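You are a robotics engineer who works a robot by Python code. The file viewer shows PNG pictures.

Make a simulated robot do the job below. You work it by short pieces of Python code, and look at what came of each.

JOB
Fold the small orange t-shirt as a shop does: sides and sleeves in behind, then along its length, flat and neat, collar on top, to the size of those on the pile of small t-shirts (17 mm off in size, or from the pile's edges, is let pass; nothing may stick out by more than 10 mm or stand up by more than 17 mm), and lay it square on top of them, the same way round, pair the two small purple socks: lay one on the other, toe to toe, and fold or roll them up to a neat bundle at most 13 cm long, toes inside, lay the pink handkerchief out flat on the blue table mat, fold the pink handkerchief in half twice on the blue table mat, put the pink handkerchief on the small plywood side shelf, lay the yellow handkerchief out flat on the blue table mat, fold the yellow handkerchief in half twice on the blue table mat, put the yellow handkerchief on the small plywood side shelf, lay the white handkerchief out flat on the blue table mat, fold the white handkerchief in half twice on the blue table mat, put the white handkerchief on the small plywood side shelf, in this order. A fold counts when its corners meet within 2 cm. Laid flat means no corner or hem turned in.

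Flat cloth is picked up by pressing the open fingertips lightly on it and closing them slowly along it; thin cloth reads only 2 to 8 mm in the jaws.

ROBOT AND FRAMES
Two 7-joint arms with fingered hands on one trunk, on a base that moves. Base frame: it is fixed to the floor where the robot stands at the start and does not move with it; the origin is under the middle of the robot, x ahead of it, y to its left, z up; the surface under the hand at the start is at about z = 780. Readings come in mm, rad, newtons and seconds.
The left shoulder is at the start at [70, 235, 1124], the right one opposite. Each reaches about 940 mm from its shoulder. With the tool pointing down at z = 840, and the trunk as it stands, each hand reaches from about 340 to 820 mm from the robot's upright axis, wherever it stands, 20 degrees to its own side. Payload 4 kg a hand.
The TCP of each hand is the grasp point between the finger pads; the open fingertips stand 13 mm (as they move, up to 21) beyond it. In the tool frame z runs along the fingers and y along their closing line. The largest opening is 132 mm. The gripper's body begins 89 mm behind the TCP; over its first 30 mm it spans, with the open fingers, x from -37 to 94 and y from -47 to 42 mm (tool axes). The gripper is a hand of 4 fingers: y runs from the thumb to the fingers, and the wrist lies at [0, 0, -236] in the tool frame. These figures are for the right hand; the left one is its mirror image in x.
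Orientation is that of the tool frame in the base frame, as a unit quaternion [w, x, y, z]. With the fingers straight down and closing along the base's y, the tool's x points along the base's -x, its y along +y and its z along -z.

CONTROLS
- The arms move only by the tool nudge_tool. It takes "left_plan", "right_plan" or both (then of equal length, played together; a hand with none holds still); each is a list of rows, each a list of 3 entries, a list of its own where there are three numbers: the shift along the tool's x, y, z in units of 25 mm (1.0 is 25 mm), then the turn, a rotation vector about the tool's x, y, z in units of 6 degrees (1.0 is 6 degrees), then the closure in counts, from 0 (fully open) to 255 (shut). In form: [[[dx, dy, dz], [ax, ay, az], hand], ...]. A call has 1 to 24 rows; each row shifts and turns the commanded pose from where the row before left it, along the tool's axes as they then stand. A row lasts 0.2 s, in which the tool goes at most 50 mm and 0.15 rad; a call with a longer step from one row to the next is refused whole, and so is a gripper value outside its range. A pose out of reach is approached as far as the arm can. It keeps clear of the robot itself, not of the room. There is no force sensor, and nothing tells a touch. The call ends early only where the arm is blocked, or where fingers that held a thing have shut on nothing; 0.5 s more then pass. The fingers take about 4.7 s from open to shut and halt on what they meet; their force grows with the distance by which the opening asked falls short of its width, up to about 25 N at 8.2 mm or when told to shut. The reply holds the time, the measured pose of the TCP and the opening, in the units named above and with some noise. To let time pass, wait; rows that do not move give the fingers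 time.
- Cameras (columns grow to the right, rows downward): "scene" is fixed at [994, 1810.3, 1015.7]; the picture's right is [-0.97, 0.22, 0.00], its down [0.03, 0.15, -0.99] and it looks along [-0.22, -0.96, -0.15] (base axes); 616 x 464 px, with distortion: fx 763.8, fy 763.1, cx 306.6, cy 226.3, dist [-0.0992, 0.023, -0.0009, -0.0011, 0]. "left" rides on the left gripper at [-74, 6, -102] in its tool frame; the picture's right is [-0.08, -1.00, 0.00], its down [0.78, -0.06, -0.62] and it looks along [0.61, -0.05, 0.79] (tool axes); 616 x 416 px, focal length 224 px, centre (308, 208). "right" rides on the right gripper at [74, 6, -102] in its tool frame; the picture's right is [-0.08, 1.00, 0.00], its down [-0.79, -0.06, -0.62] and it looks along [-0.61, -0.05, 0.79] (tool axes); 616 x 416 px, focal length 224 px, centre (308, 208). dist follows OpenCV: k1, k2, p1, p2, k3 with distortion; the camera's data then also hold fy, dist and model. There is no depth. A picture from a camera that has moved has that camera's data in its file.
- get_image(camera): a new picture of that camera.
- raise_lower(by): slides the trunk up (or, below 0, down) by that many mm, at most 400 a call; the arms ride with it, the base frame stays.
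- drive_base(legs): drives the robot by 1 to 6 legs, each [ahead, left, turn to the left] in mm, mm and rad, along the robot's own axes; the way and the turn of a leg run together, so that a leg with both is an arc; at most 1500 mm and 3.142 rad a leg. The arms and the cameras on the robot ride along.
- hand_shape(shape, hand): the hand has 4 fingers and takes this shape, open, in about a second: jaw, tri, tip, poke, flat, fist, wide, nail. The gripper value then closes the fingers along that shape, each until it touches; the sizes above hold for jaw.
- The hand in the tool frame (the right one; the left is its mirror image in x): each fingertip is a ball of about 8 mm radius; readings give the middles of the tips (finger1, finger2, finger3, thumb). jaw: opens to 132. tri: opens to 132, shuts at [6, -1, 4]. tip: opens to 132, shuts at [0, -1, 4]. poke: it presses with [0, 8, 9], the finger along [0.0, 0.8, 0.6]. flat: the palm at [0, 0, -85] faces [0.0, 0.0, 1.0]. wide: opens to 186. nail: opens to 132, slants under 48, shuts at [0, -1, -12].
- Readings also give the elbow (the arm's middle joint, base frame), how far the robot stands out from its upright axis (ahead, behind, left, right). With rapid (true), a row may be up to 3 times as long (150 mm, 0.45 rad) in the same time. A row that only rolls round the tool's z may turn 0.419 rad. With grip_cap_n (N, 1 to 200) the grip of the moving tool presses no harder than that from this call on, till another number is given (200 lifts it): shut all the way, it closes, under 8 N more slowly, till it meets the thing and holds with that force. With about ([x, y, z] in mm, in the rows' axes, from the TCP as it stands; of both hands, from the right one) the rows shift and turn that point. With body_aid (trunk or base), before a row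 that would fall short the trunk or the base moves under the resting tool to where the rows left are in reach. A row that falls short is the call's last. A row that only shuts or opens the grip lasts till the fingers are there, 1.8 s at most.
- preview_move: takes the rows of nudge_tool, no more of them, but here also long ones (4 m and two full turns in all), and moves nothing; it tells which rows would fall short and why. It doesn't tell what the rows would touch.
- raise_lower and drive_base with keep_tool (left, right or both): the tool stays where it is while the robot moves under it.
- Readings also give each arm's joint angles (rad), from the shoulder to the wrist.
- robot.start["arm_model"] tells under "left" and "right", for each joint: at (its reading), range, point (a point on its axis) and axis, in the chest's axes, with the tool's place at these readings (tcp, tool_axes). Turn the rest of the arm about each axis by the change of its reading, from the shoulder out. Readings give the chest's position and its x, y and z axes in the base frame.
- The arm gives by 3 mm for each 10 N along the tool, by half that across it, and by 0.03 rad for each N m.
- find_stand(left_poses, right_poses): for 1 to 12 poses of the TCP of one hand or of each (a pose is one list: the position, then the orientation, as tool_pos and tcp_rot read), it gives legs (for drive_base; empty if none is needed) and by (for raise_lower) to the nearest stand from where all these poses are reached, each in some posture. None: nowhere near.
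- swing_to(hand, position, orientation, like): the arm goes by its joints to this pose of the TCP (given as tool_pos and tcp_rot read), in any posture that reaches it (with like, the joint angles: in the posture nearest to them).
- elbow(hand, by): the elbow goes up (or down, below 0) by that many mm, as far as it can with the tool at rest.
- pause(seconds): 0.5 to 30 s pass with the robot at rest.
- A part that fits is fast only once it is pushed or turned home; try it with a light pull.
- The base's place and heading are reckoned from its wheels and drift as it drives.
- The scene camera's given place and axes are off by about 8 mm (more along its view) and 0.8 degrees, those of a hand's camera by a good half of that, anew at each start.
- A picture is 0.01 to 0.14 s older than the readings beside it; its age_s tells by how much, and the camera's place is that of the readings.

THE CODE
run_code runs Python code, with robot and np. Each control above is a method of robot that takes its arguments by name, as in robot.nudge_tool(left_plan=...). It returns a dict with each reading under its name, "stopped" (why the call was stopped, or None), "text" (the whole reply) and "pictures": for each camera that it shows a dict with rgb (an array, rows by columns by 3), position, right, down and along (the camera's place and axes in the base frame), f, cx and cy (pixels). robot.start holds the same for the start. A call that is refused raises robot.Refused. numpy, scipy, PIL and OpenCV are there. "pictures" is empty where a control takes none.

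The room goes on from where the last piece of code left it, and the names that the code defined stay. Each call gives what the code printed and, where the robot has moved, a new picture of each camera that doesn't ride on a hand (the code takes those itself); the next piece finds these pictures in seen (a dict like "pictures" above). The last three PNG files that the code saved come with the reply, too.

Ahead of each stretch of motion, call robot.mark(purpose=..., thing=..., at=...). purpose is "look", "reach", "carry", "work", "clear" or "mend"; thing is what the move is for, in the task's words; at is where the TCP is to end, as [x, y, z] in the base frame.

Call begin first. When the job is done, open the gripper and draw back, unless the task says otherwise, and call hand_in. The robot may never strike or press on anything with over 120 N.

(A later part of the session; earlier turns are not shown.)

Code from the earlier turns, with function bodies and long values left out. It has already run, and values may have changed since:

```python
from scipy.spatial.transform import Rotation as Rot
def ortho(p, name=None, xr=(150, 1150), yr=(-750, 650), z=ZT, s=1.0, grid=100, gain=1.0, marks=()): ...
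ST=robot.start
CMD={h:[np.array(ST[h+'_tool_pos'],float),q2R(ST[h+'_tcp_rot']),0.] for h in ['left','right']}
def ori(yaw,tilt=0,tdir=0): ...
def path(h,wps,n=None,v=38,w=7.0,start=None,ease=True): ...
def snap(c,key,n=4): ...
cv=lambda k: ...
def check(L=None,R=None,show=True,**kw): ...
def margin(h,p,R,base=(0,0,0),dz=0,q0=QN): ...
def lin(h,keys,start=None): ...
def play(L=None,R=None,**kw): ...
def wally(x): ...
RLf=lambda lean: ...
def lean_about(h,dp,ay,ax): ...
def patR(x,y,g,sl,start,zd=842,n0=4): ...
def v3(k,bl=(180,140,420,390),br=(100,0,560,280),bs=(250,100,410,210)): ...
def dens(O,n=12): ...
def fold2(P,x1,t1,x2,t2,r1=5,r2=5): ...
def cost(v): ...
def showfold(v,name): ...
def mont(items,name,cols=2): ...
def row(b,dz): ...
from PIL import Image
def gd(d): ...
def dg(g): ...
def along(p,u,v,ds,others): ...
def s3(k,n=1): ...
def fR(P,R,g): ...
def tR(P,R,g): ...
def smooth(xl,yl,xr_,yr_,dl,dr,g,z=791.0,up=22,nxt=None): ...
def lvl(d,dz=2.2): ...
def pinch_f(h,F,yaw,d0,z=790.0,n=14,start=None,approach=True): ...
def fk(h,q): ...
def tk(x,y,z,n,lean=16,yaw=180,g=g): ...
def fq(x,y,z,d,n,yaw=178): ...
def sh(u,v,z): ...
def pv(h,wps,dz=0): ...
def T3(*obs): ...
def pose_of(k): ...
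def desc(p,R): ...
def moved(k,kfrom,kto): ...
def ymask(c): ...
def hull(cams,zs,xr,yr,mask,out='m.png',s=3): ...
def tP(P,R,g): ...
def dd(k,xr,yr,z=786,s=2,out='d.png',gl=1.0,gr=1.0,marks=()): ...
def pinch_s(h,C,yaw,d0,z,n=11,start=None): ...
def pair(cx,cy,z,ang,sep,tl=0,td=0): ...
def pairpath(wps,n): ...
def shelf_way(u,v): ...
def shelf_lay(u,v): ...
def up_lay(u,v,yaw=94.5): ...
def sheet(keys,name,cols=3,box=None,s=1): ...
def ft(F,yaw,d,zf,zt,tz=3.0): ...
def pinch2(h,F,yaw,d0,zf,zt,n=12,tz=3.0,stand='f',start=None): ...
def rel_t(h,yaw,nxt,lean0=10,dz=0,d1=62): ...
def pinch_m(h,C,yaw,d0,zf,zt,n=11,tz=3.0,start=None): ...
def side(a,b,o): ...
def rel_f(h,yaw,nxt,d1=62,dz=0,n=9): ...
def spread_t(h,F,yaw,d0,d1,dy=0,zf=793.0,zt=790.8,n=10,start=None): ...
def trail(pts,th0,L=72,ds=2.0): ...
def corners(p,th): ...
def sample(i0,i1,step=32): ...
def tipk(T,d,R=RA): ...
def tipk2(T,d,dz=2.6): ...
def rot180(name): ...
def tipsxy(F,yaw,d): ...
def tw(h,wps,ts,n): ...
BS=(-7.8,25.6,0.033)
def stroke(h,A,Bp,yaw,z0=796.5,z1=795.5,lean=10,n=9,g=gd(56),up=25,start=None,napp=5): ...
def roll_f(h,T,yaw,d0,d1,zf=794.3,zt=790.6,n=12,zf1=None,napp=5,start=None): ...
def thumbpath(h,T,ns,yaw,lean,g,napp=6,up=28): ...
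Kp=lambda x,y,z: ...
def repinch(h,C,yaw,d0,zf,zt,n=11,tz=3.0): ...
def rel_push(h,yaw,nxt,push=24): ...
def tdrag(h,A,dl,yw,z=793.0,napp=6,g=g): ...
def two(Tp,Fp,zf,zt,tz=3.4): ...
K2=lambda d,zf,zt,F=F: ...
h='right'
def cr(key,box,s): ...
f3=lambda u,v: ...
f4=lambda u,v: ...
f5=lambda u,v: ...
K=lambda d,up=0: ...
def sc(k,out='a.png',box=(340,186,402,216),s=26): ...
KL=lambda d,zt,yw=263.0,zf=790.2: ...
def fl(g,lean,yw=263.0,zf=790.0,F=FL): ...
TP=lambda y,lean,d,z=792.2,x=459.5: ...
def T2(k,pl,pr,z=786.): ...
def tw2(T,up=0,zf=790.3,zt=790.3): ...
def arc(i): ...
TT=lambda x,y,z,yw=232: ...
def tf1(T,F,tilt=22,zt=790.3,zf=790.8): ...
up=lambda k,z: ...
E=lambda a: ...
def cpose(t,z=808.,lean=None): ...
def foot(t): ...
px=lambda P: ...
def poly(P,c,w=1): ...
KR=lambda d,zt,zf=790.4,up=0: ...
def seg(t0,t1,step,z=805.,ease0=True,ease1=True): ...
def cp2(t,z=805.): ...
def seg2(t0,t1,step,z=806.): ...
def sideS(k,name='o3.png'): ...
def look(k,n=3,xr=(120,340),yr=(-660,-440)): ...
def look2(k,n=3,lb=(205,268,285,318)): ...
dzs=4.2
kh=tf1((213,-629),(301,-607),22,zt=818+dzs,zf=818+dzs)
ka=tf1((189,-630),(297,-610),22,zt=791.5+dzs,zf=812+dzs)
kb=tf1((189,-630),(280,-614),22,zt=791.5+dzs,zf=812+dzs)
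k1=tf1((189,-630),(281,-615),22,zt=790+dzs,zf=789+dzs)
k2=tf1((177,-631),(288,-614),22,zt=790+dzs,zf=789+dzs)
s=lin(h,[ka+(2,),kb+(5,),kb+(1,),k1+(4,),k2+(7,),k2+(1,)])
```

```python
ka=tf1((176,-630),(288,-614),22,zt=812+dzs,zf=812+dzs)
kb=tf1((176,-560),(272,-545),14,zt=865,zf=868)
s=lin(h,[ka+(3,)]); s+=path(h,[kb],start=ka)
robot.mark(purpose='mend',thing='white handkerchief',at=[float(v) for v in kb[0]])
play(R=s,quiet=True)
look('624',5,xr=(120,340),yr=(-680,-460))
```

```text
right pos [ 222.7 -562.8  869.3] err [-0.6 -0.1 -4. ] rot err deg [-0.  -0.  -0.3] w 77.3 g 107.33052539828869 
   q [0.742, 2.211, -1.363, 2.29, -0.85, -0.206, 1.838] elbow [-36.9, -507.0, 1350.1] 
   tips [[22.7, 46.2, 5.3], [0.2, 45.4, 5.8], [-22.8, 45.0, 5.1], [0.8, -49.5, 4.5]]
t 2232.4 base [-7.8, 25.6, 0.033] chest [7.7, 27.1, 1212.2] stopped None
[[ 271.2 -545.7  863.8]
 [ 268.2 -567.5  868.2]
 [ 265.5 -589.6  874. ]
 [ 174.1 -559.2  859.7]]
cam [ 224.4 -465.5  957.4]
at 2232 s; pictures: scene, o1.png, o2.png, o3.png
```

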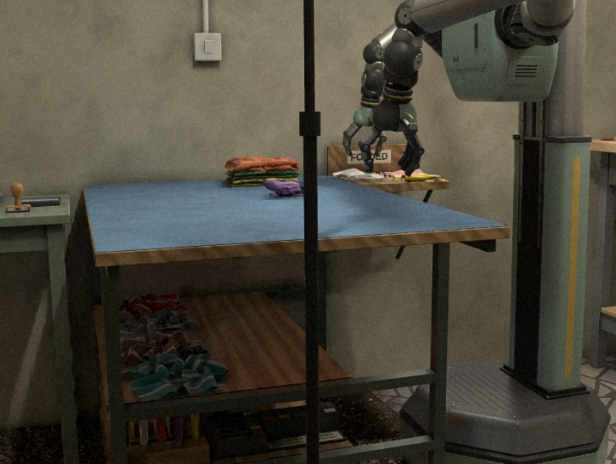

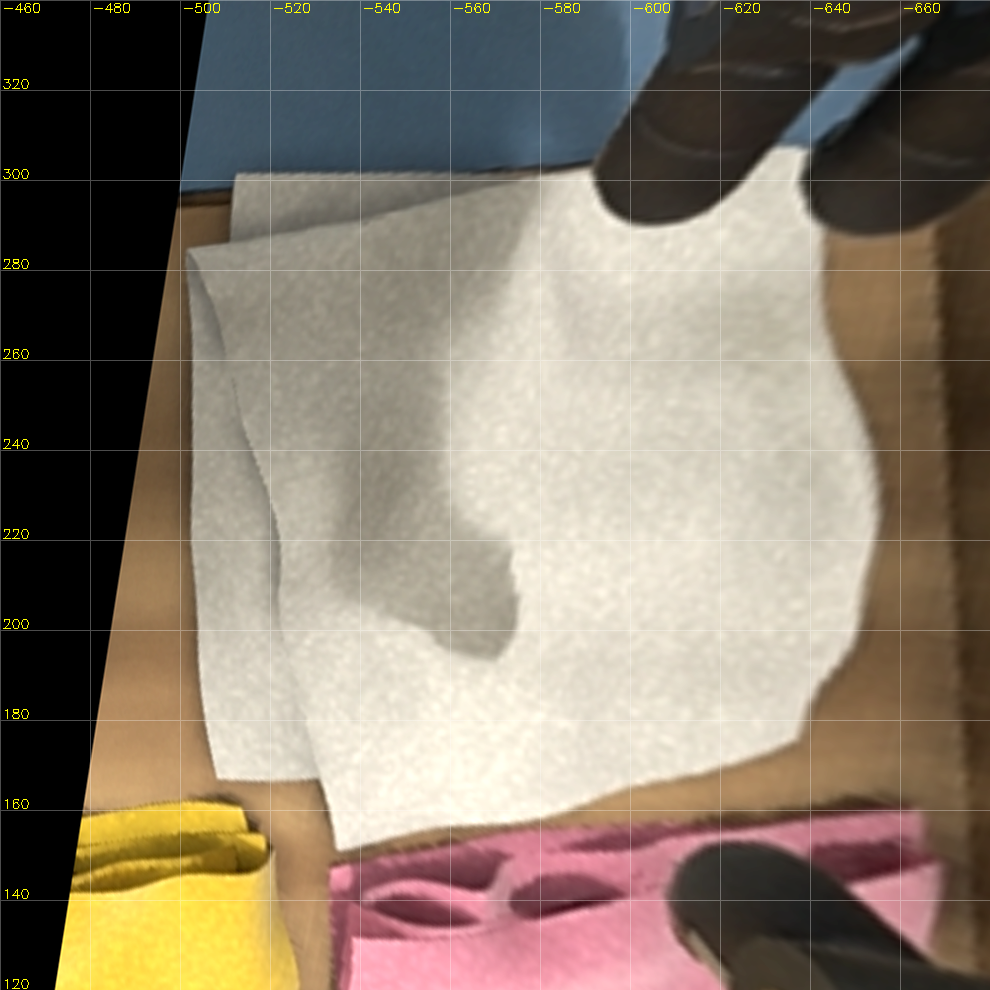

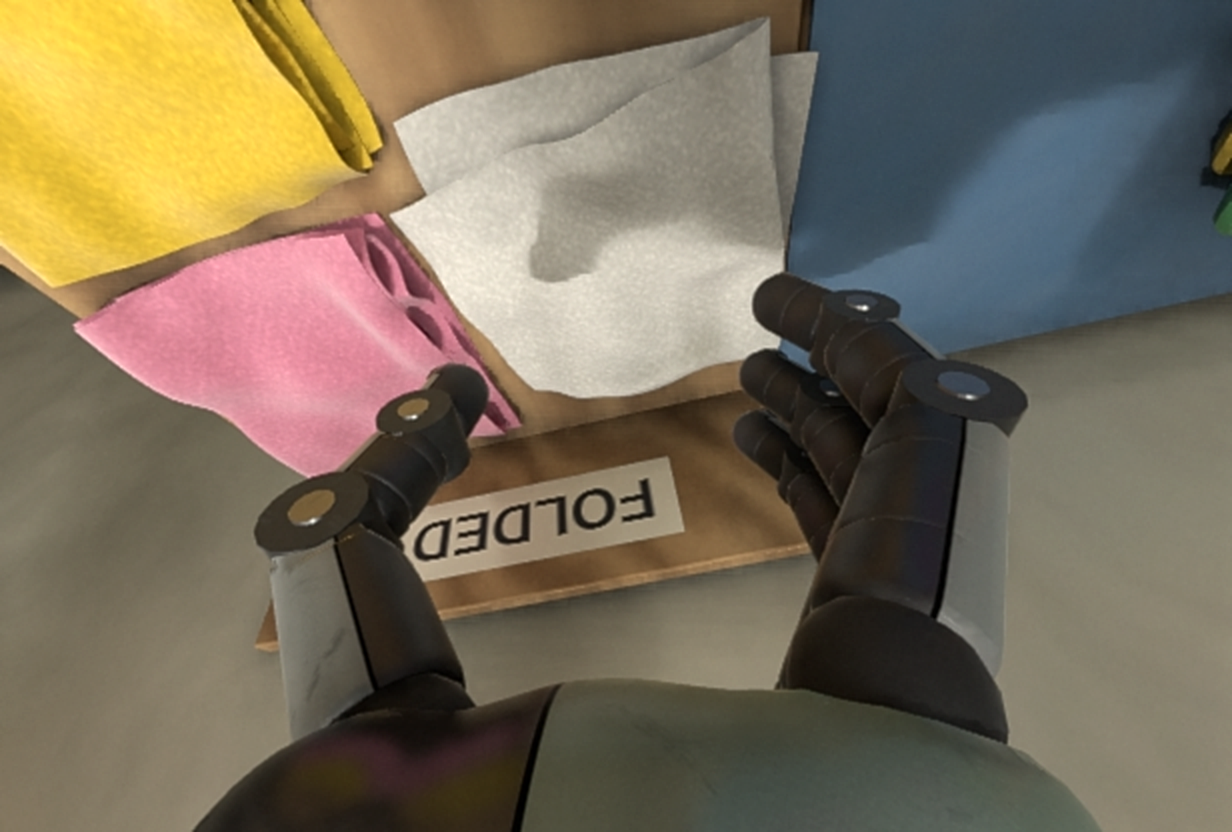

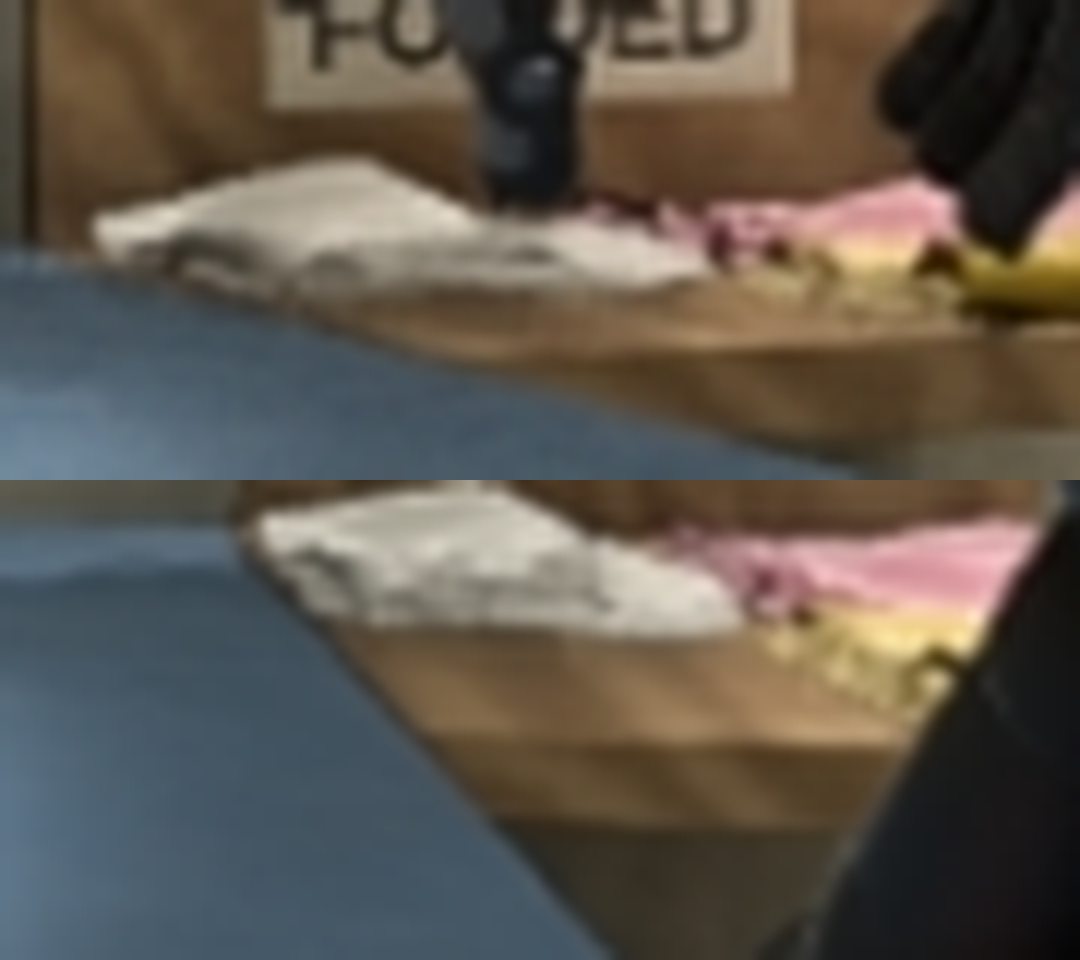

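```python
kh=tf1((172,-560),(216,-504),27,zt=815+dzs,zf=815+dzs)
k1=tf1((172,-560),(216,-504),27,zt=790.5+dzs,zf=787.5+dzs)
k2=tf1((184,-543),(216,-504),27,zt=790.5+dzs,zf=787.5+dzs)
for k in (kh,k1,k2): print(np.round(k[0]),np.round(k[0]+k[1].apply([0,0,-236])),round(k[2]),margin(h,k[0],k[1],base=BS,q0=ST['right_joint angles']))
s=path(h,[kh]); s+=lin(h,[k1+(4,),k1+(1,)],start=kh)
print(check(R=s))
```

```text
[ 198. -539.  828.] [ 111. -477. 1038.] 160 (np.float64(0.12760193637098904), array([ 0. ,  2.2, -1.6,  2.4,  0.5, -0.4,  0.9]), array([  87.8, -508.9, 1390.3]))
[ 199. -539.  802.] [ 117. -470. 1012.] 159 (np.float64(0.15715883347782622), array([ 0. ,  2.1, -1.6,  2.4,  0.4, -0.5,  0.8]), array([  87.1, -524.1, 1362.3]))
[ 203. -532.  802.] [ 124. -459. 1012.] 203 (np.float64(0.1308931293197082), array([ 0.4,  2.1, -1.8,  2.4,  0.2, -0.6,  1. ]), array([  23. , -524. , 1351.1]))
every row is in reach
True
at 2232 s; pictures: scene
```

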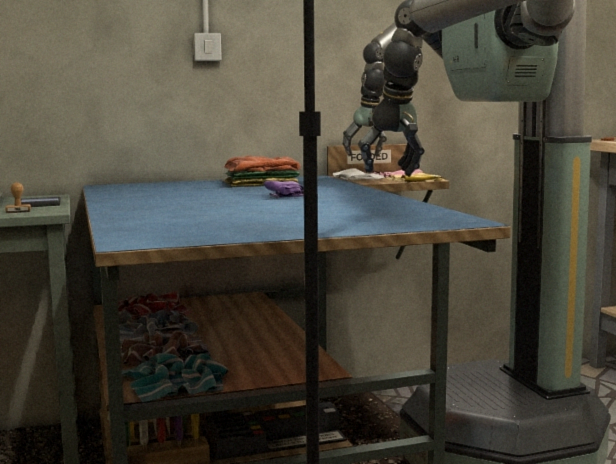

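```python
def tf3(T,F,tilt=12,zt=790.3,zf=790.8):
    """thumb tip at T, finger3 tip at F, the other fingers raised"""
    T=np.array([*T,zt]);F=np.array([*F,zf]); v=F-T; L=np.linalg.norm(v); d=np.sqrt(L**2-23**2-1.4**2)
    t=np.array([0,-d/2-0.7,3.6]); f=np.array([-23,d/2-0.7,5.0]); u=(f-t)/np.linalg.norm(f-t)
    hd=np.degrees(np.arctan2(v[1],v[0]))+np.degrees(np.arctan2(23,d)); R=ori(hd%360)
    w=R.apply(u); ax=np.cross(w,v/L); R=Rot.from_rotvec(ax/np.linalg.norm(ax)*np.arcsin(np.linalg.norm(ax)))*R
    best=None
    for sg in (1,-1):
        R2=Rot.from_rotvec(v/L*np.radians(tilt)*sg)*R; m=R2.apply(np.array([23,d/2,5.])-t)[2]
        if best is None or m>best[0]: best=(m,R2)
    R=best[1]; return (T-R.apply(t),R,gd(d))
def tipsof(k):
    d=18+132*(1-k[2]/255); return np.round([k[0]+k[1].apply(q) for q in ([23,d/2-.7,5],[0,d/2-.7,5],[-23,d/2-.7,5],[0,-d/2-.7,3.6])])
kh=tf3((174,-562),(216,-504),11,zt=815+dzs,zf=815+dzs)
k1=tf3((174,-562),(216,-504),11,zt=791+dzs,zf=787.5+dzs)
k2=tf3((186,-545),(216,-504),11,zt=791+dzs,zf=787.5+dzs)
for k in (kh,k1,k2): print(tipsof(k).tolist(),np.round(k[0]+k[1].apply([0,0,-236])),round(k[2]),margin(h,k[0],k[1],base=BS,q0=ST['right_joint angles']))
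s=path(h,[kh]); s+=lin(h,[k1+(4,),k1+(1,)],start=kh)
robot.mark(purpose='mend',thing='white handkerchief',at=[float(v) for v in k1[0]])
play(R=s,quiet=True)
look('625',3,xr=(120,340),yr=(-680,-460))
```

```text
[[173.0, -491.0, 827.0], [194.0, -497.0, 823.0], [216.0, -504.0, 819.0], [174.0, -562.0, 819.0]] [ 219. -560. 1057.] 159 (np.float64(0.4434483258719073), array([ 0.5,  2.1, -1.3,  2.1, -0.9,  0.2,  0.4]), array([  33.1, -531.3, 1338.1]))
[[173.0, -491.0, 800.0], [194.0, -497.0, 796.0], [216.0, -504.0, 792.0], [174.0, -562.0, 795.0]] [ 226. -550. 1031.] 159 (np.float64(0.46311071512592905), array([ 0.5,  2. , -1.3,  2.1, -0.9,  0.1,  0.5]), array([  45.3, -540.9, 1315.7]))
[[171.0, -496.0, 800.0], [194.0, -500.0, 796.0], [216.0, -504.0, 792.0], [186.0, -545.0, 795.0]] [ 233. -541. 1031.] 202 (np.float64(0.44525409533519067), array([ 0.4,  2. , -1.2,  2.1, -0.9,  0.1,  0.4]), array([  53.4, -541.5, 1316.3]))
right pos [ 185.4 -528.4  798.8] err [ 0.2  0.9 -1.1] rot err deg [ 0.6 -0.5 -0.2] w 49.7 g 158.61820621609328 
   q [0.497, 2.002, -1.318, 2.033, -0.864, 0.159, 0.435] elbow [33.9, -536.1, 1317.9] 
   tips [[23.2, 32.5, 4.7], [-0.7, 33.3, 4.9], [-22.6, 32.3, 4.7], [0.6, -33.8, 3.2]]
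t 2236.7 base [-7.8, 25.6, 0.033] chest [7.5, 27.9, 1212.3] stopped None
[[ 172.9 -490.2  800. ]
 [ 195.5 -496.5  795.4]
 [ 215.8 -503.9  791.5]
 [ 173.9 -560.   794.2]]
cam [ 133.4 -512.8  918.8]
at 2237 s; pictures: scene, o1.png, o2.png, o3.png
```

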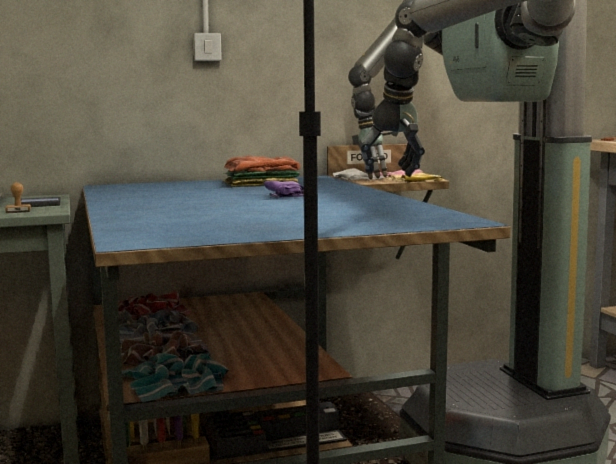

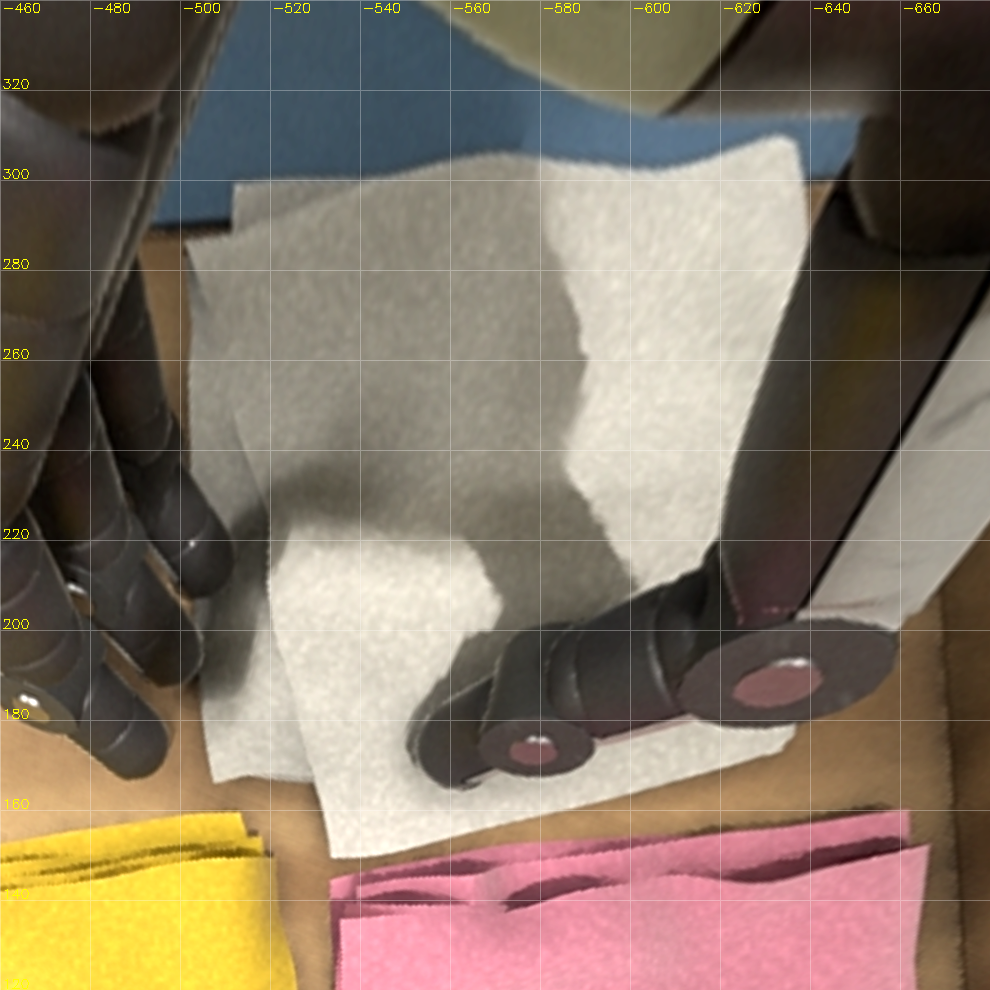

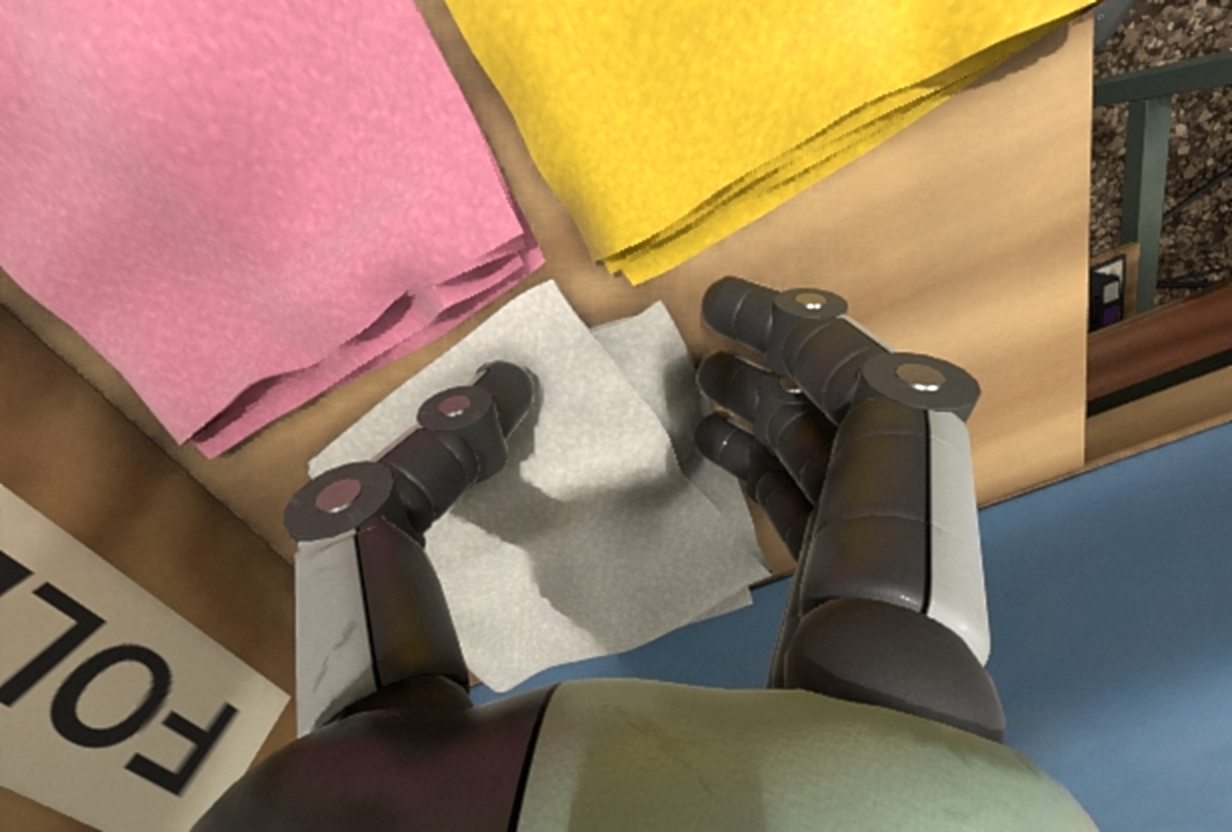

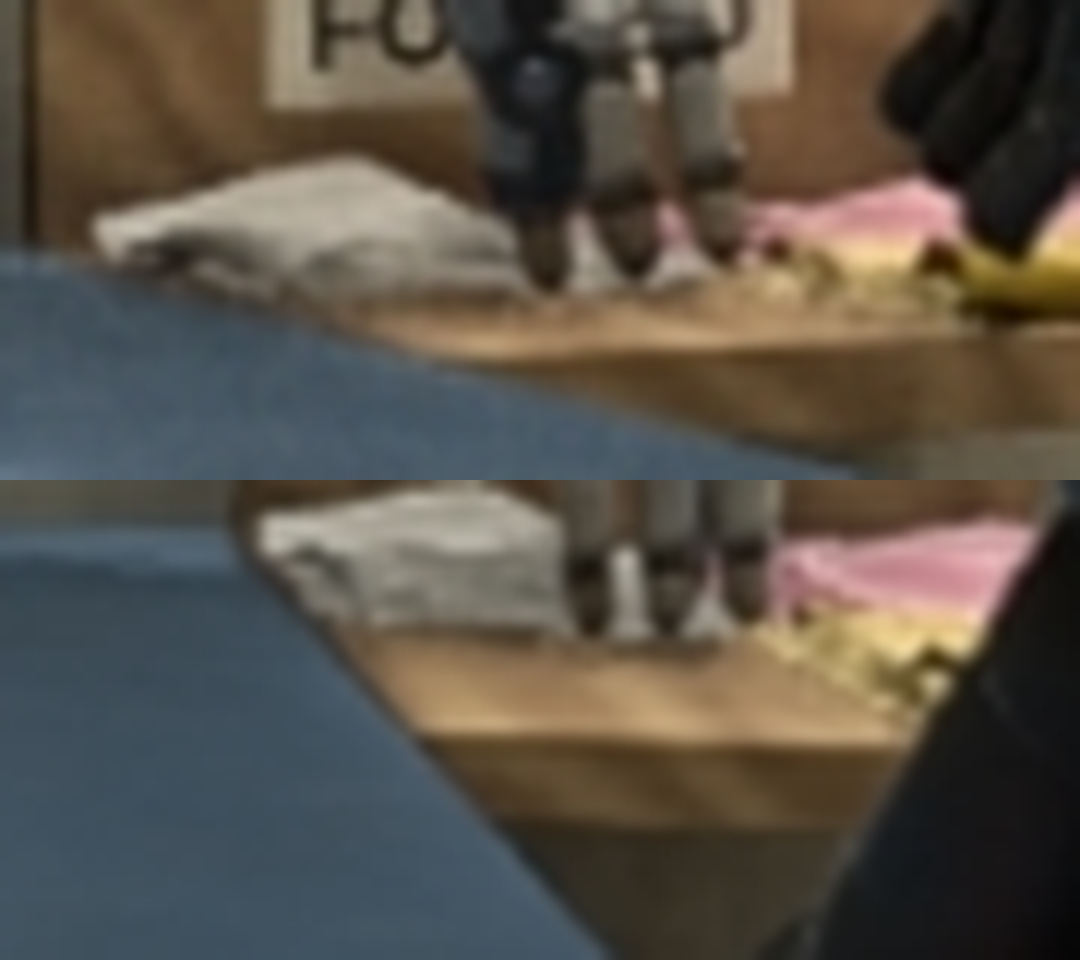

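```python
k1=tf3((174,-561),(216,-504.5),11,zt=789.3+dzs,zf=787.7+dzs)
k2=tf3((187,-544),(216,-504.5),11,zt=789.3+dzs,zf=787.7+dzs)
s=lin(h,[k1+(1,),k2+(7,),k2+(1,)])
robot.mark(purpose='mend',thing='white handkerchief',at=[float(v) for v in k2[0]])
play(R=s,quiet=True)
look('626',3,xr=(120,340),yr=(-680,-460))
```

```text
right pos [ 191.2 -521.2  797.4] err [ 0.1  1.2 -1.5] rot err deg [ 0.5 -0.3 -0.2] w 22.0 g 206.1705194187606 
   q [0.485, 1.998, -1.309, 2.039, -0.841, 0.171, 0.288] elbow [35.1, -535.9, 1318.0] 
   tips [[23.3, 17.7, 4.3], [-0.3, 17.6, 6.0], [-22.7, 17.9, 4.4], [-0.3, -14.9, 1.0]]
t 2238.9 base [-7.8, 25.6, 0.033] chest [7.6, 28.0, 1212.2] stopped None
[[ 170.6 -500.   798.8]
 [ 193.4 -503.2  793.1]
 [ 215.5 -506.3  791. ]
 [ 189.  -535.8  795. ]]
cam [ 134.  -518.7  916.1]
at 2239 s; pictures: scene, o1.png, o2.png, o3.png
```

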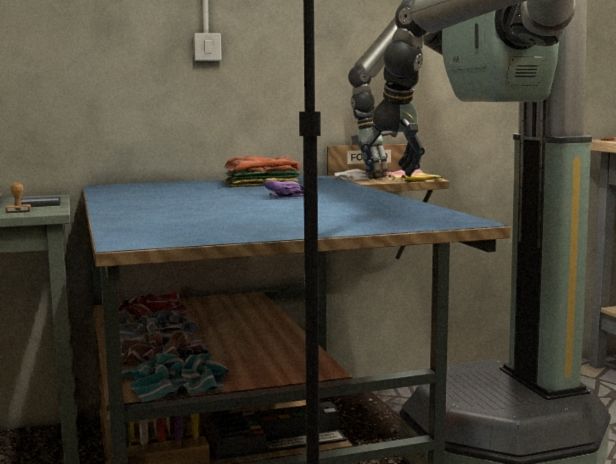

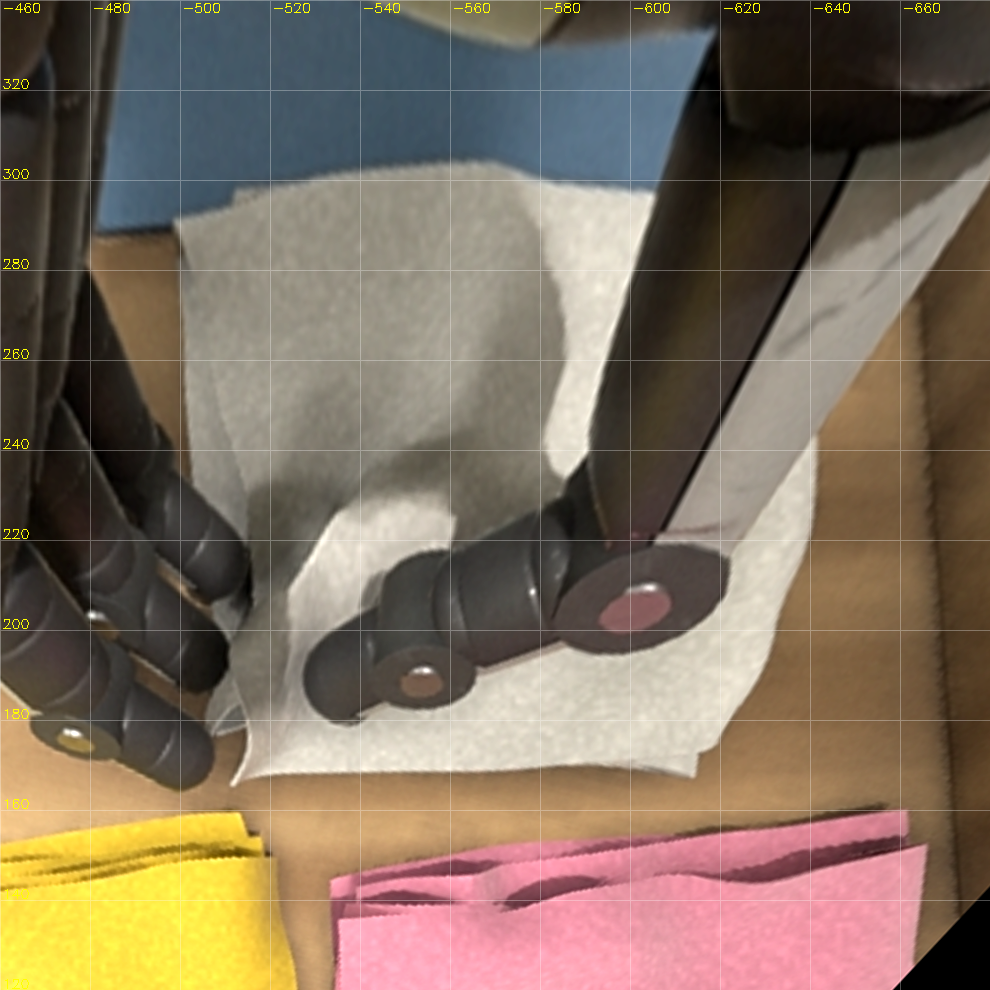

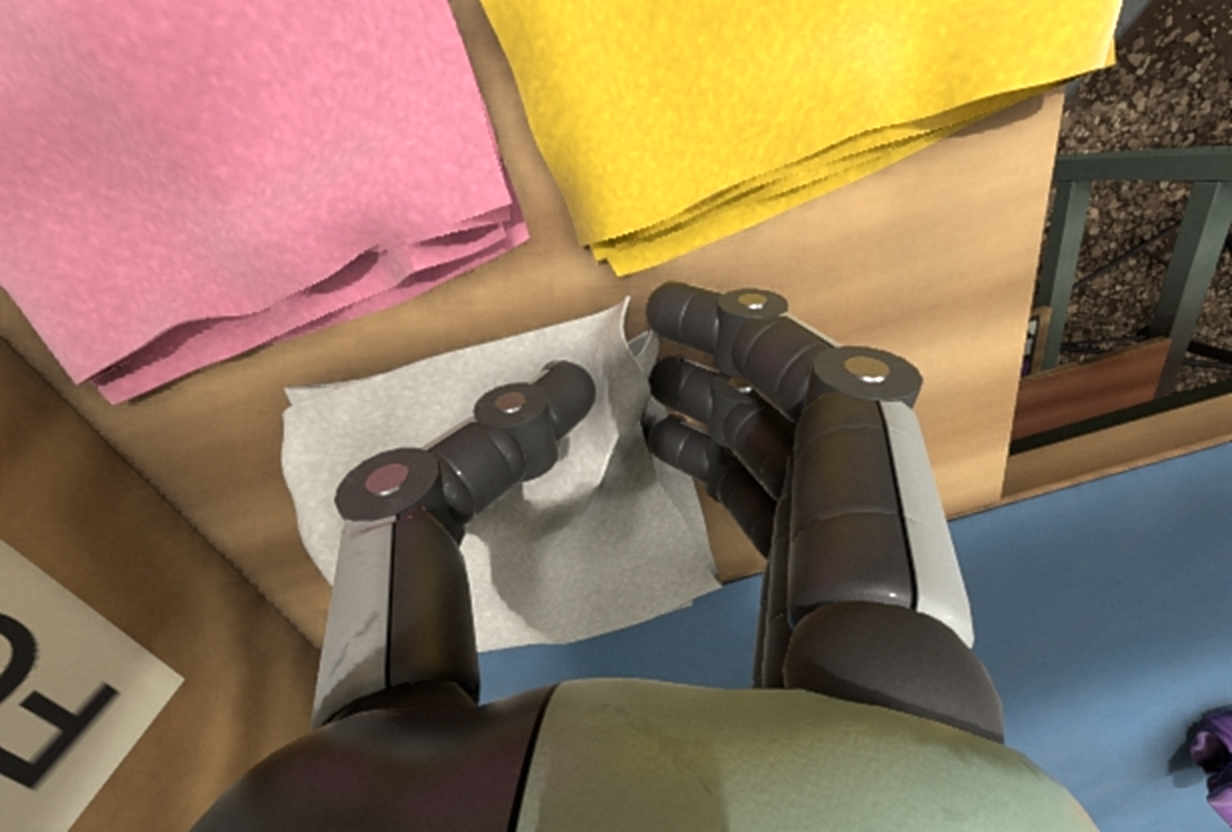

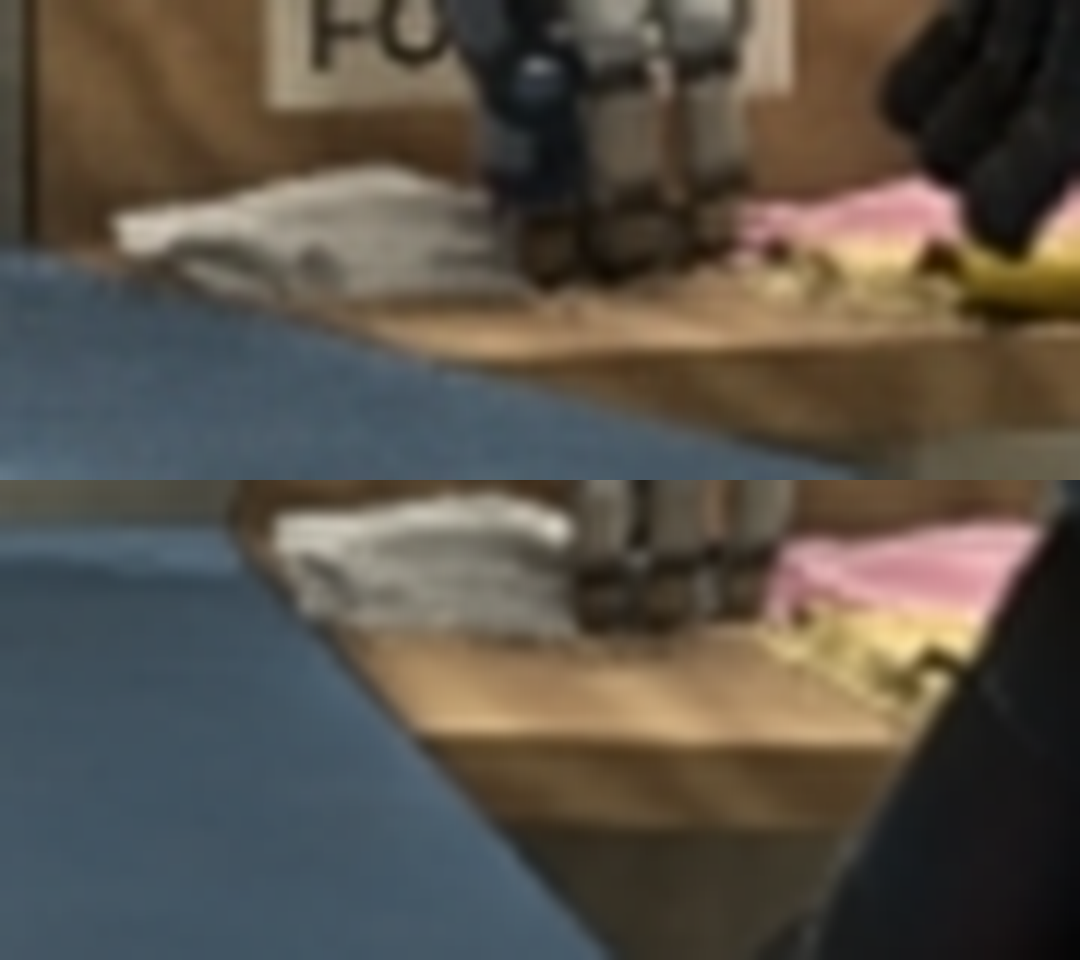

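```python
snap('right','R626b',8)
P,R,g=CMD[h]
k1=(P+[0,0,12],R,g); k2=(np.array([212,-560,862.]),ori(90,0,0),gd(70))
s=lin(h,[k1+(3,)]); s+=path(h,[(P+[2,-4,35],R,gd(60)),k2],start=k1)
robot.mark(purpose='clear',thing='white handkerchief',at=[float(v) for v in k2[0]])
play(R=s,quiet=True)
look('627',8,xr=(120,340),yr=(-680,-460))
a=np.array(cr('R626b',(130,130,370,260),5)).astype(float); a=np.clip((a-40)*1.5,0,255).astype(np.uint8); Image.fromarray(a).save('o3.png')
```

```text
right pos [ 211.2 -559.9  857.7] err [-0.8  0.1 -4.3] rot err deg [ 0.3 -0.   0. ] w 51.1 g 154.54545454545456 
   q [0.557, 2.192, -1.304, 2.115, -0.764, 0.155, 0.105] elbow [-5.0, -509.1, 1366.0] 
   tips [[22.6, 33.6, 4.8], [-0.4, 34.0, 4.9], [-23.1, 33.3, 5.0], [0.1, -34.5, 3.1]]
t 2241.0 base [-7.7, 25.6, 0.033] chest [7.7, 26.9, 1211.8] stopped None
[[ 188.6 -526.3  853.1]
 [ 211.6 -525.9  853. ]
 [ 234.3 -526.6  852.9]
 [ 211.1 -594.4  854.4]]
cam [ 135.5 -555.8  965.7]
at 2241 s; pictures: scene, o1.png, o2.png, o3.png
```

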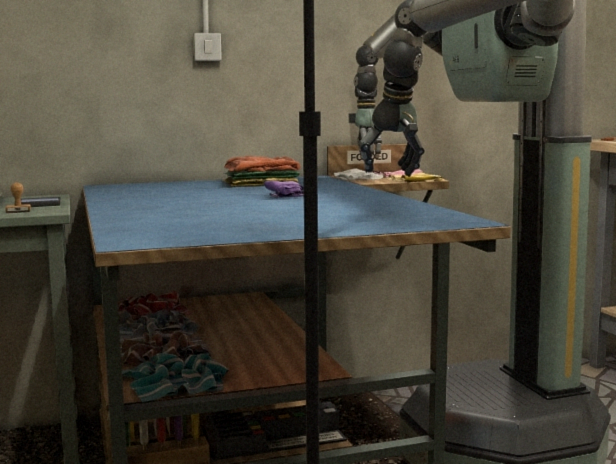

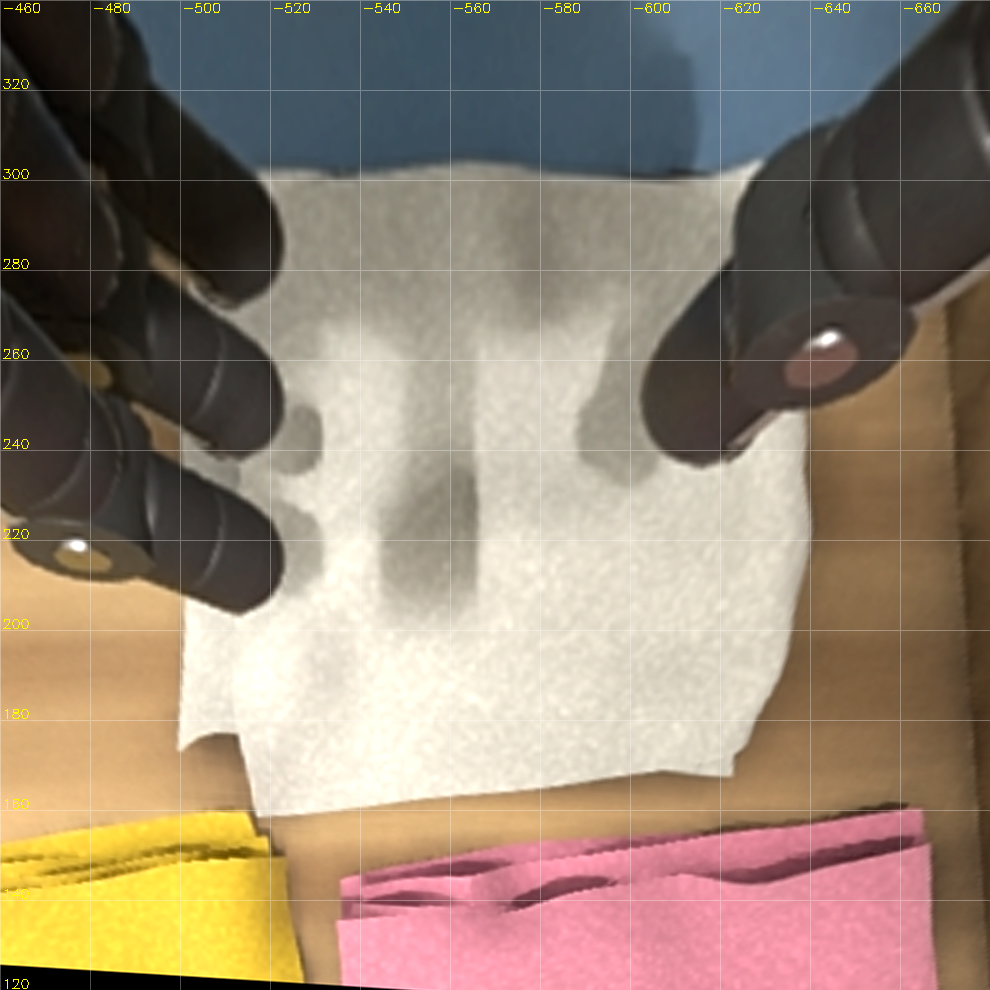

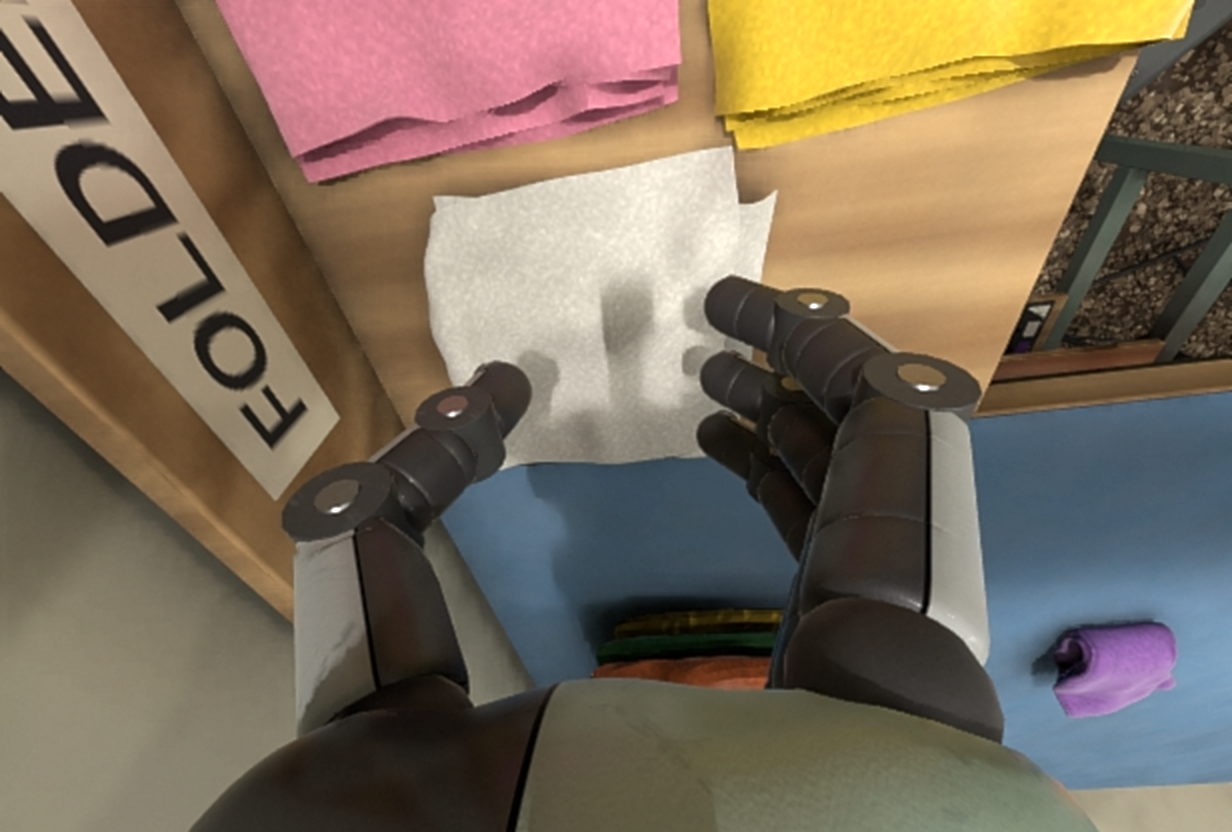

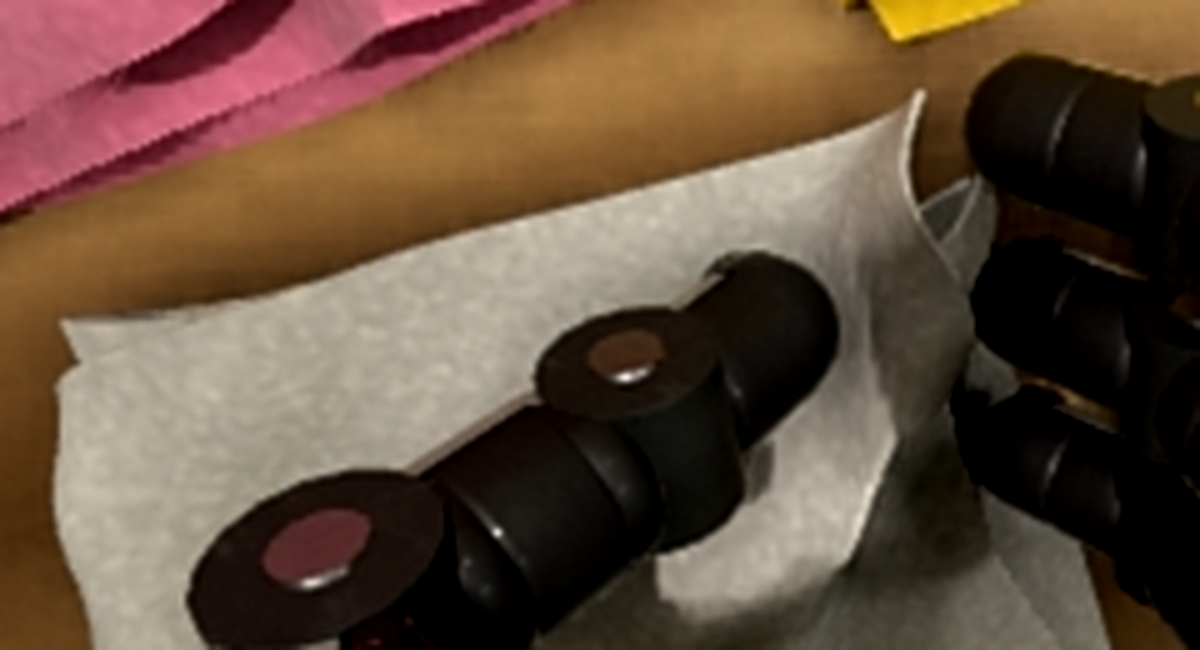

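```python
ortho(cv('R594'),'o1.png',z=786,xr=(320,540),yr=(-140,80),s=4.5,grid=20,gain=1.4)
ortho(cv('R595'),'o2.png',z=786,xr=(320,540),yr=(-140,80),s=4.5,grid=20,gain=1.4)
sideS('627')
```

```text
at 2241 s; pictures: o1.png, o2.png, o3.png
```

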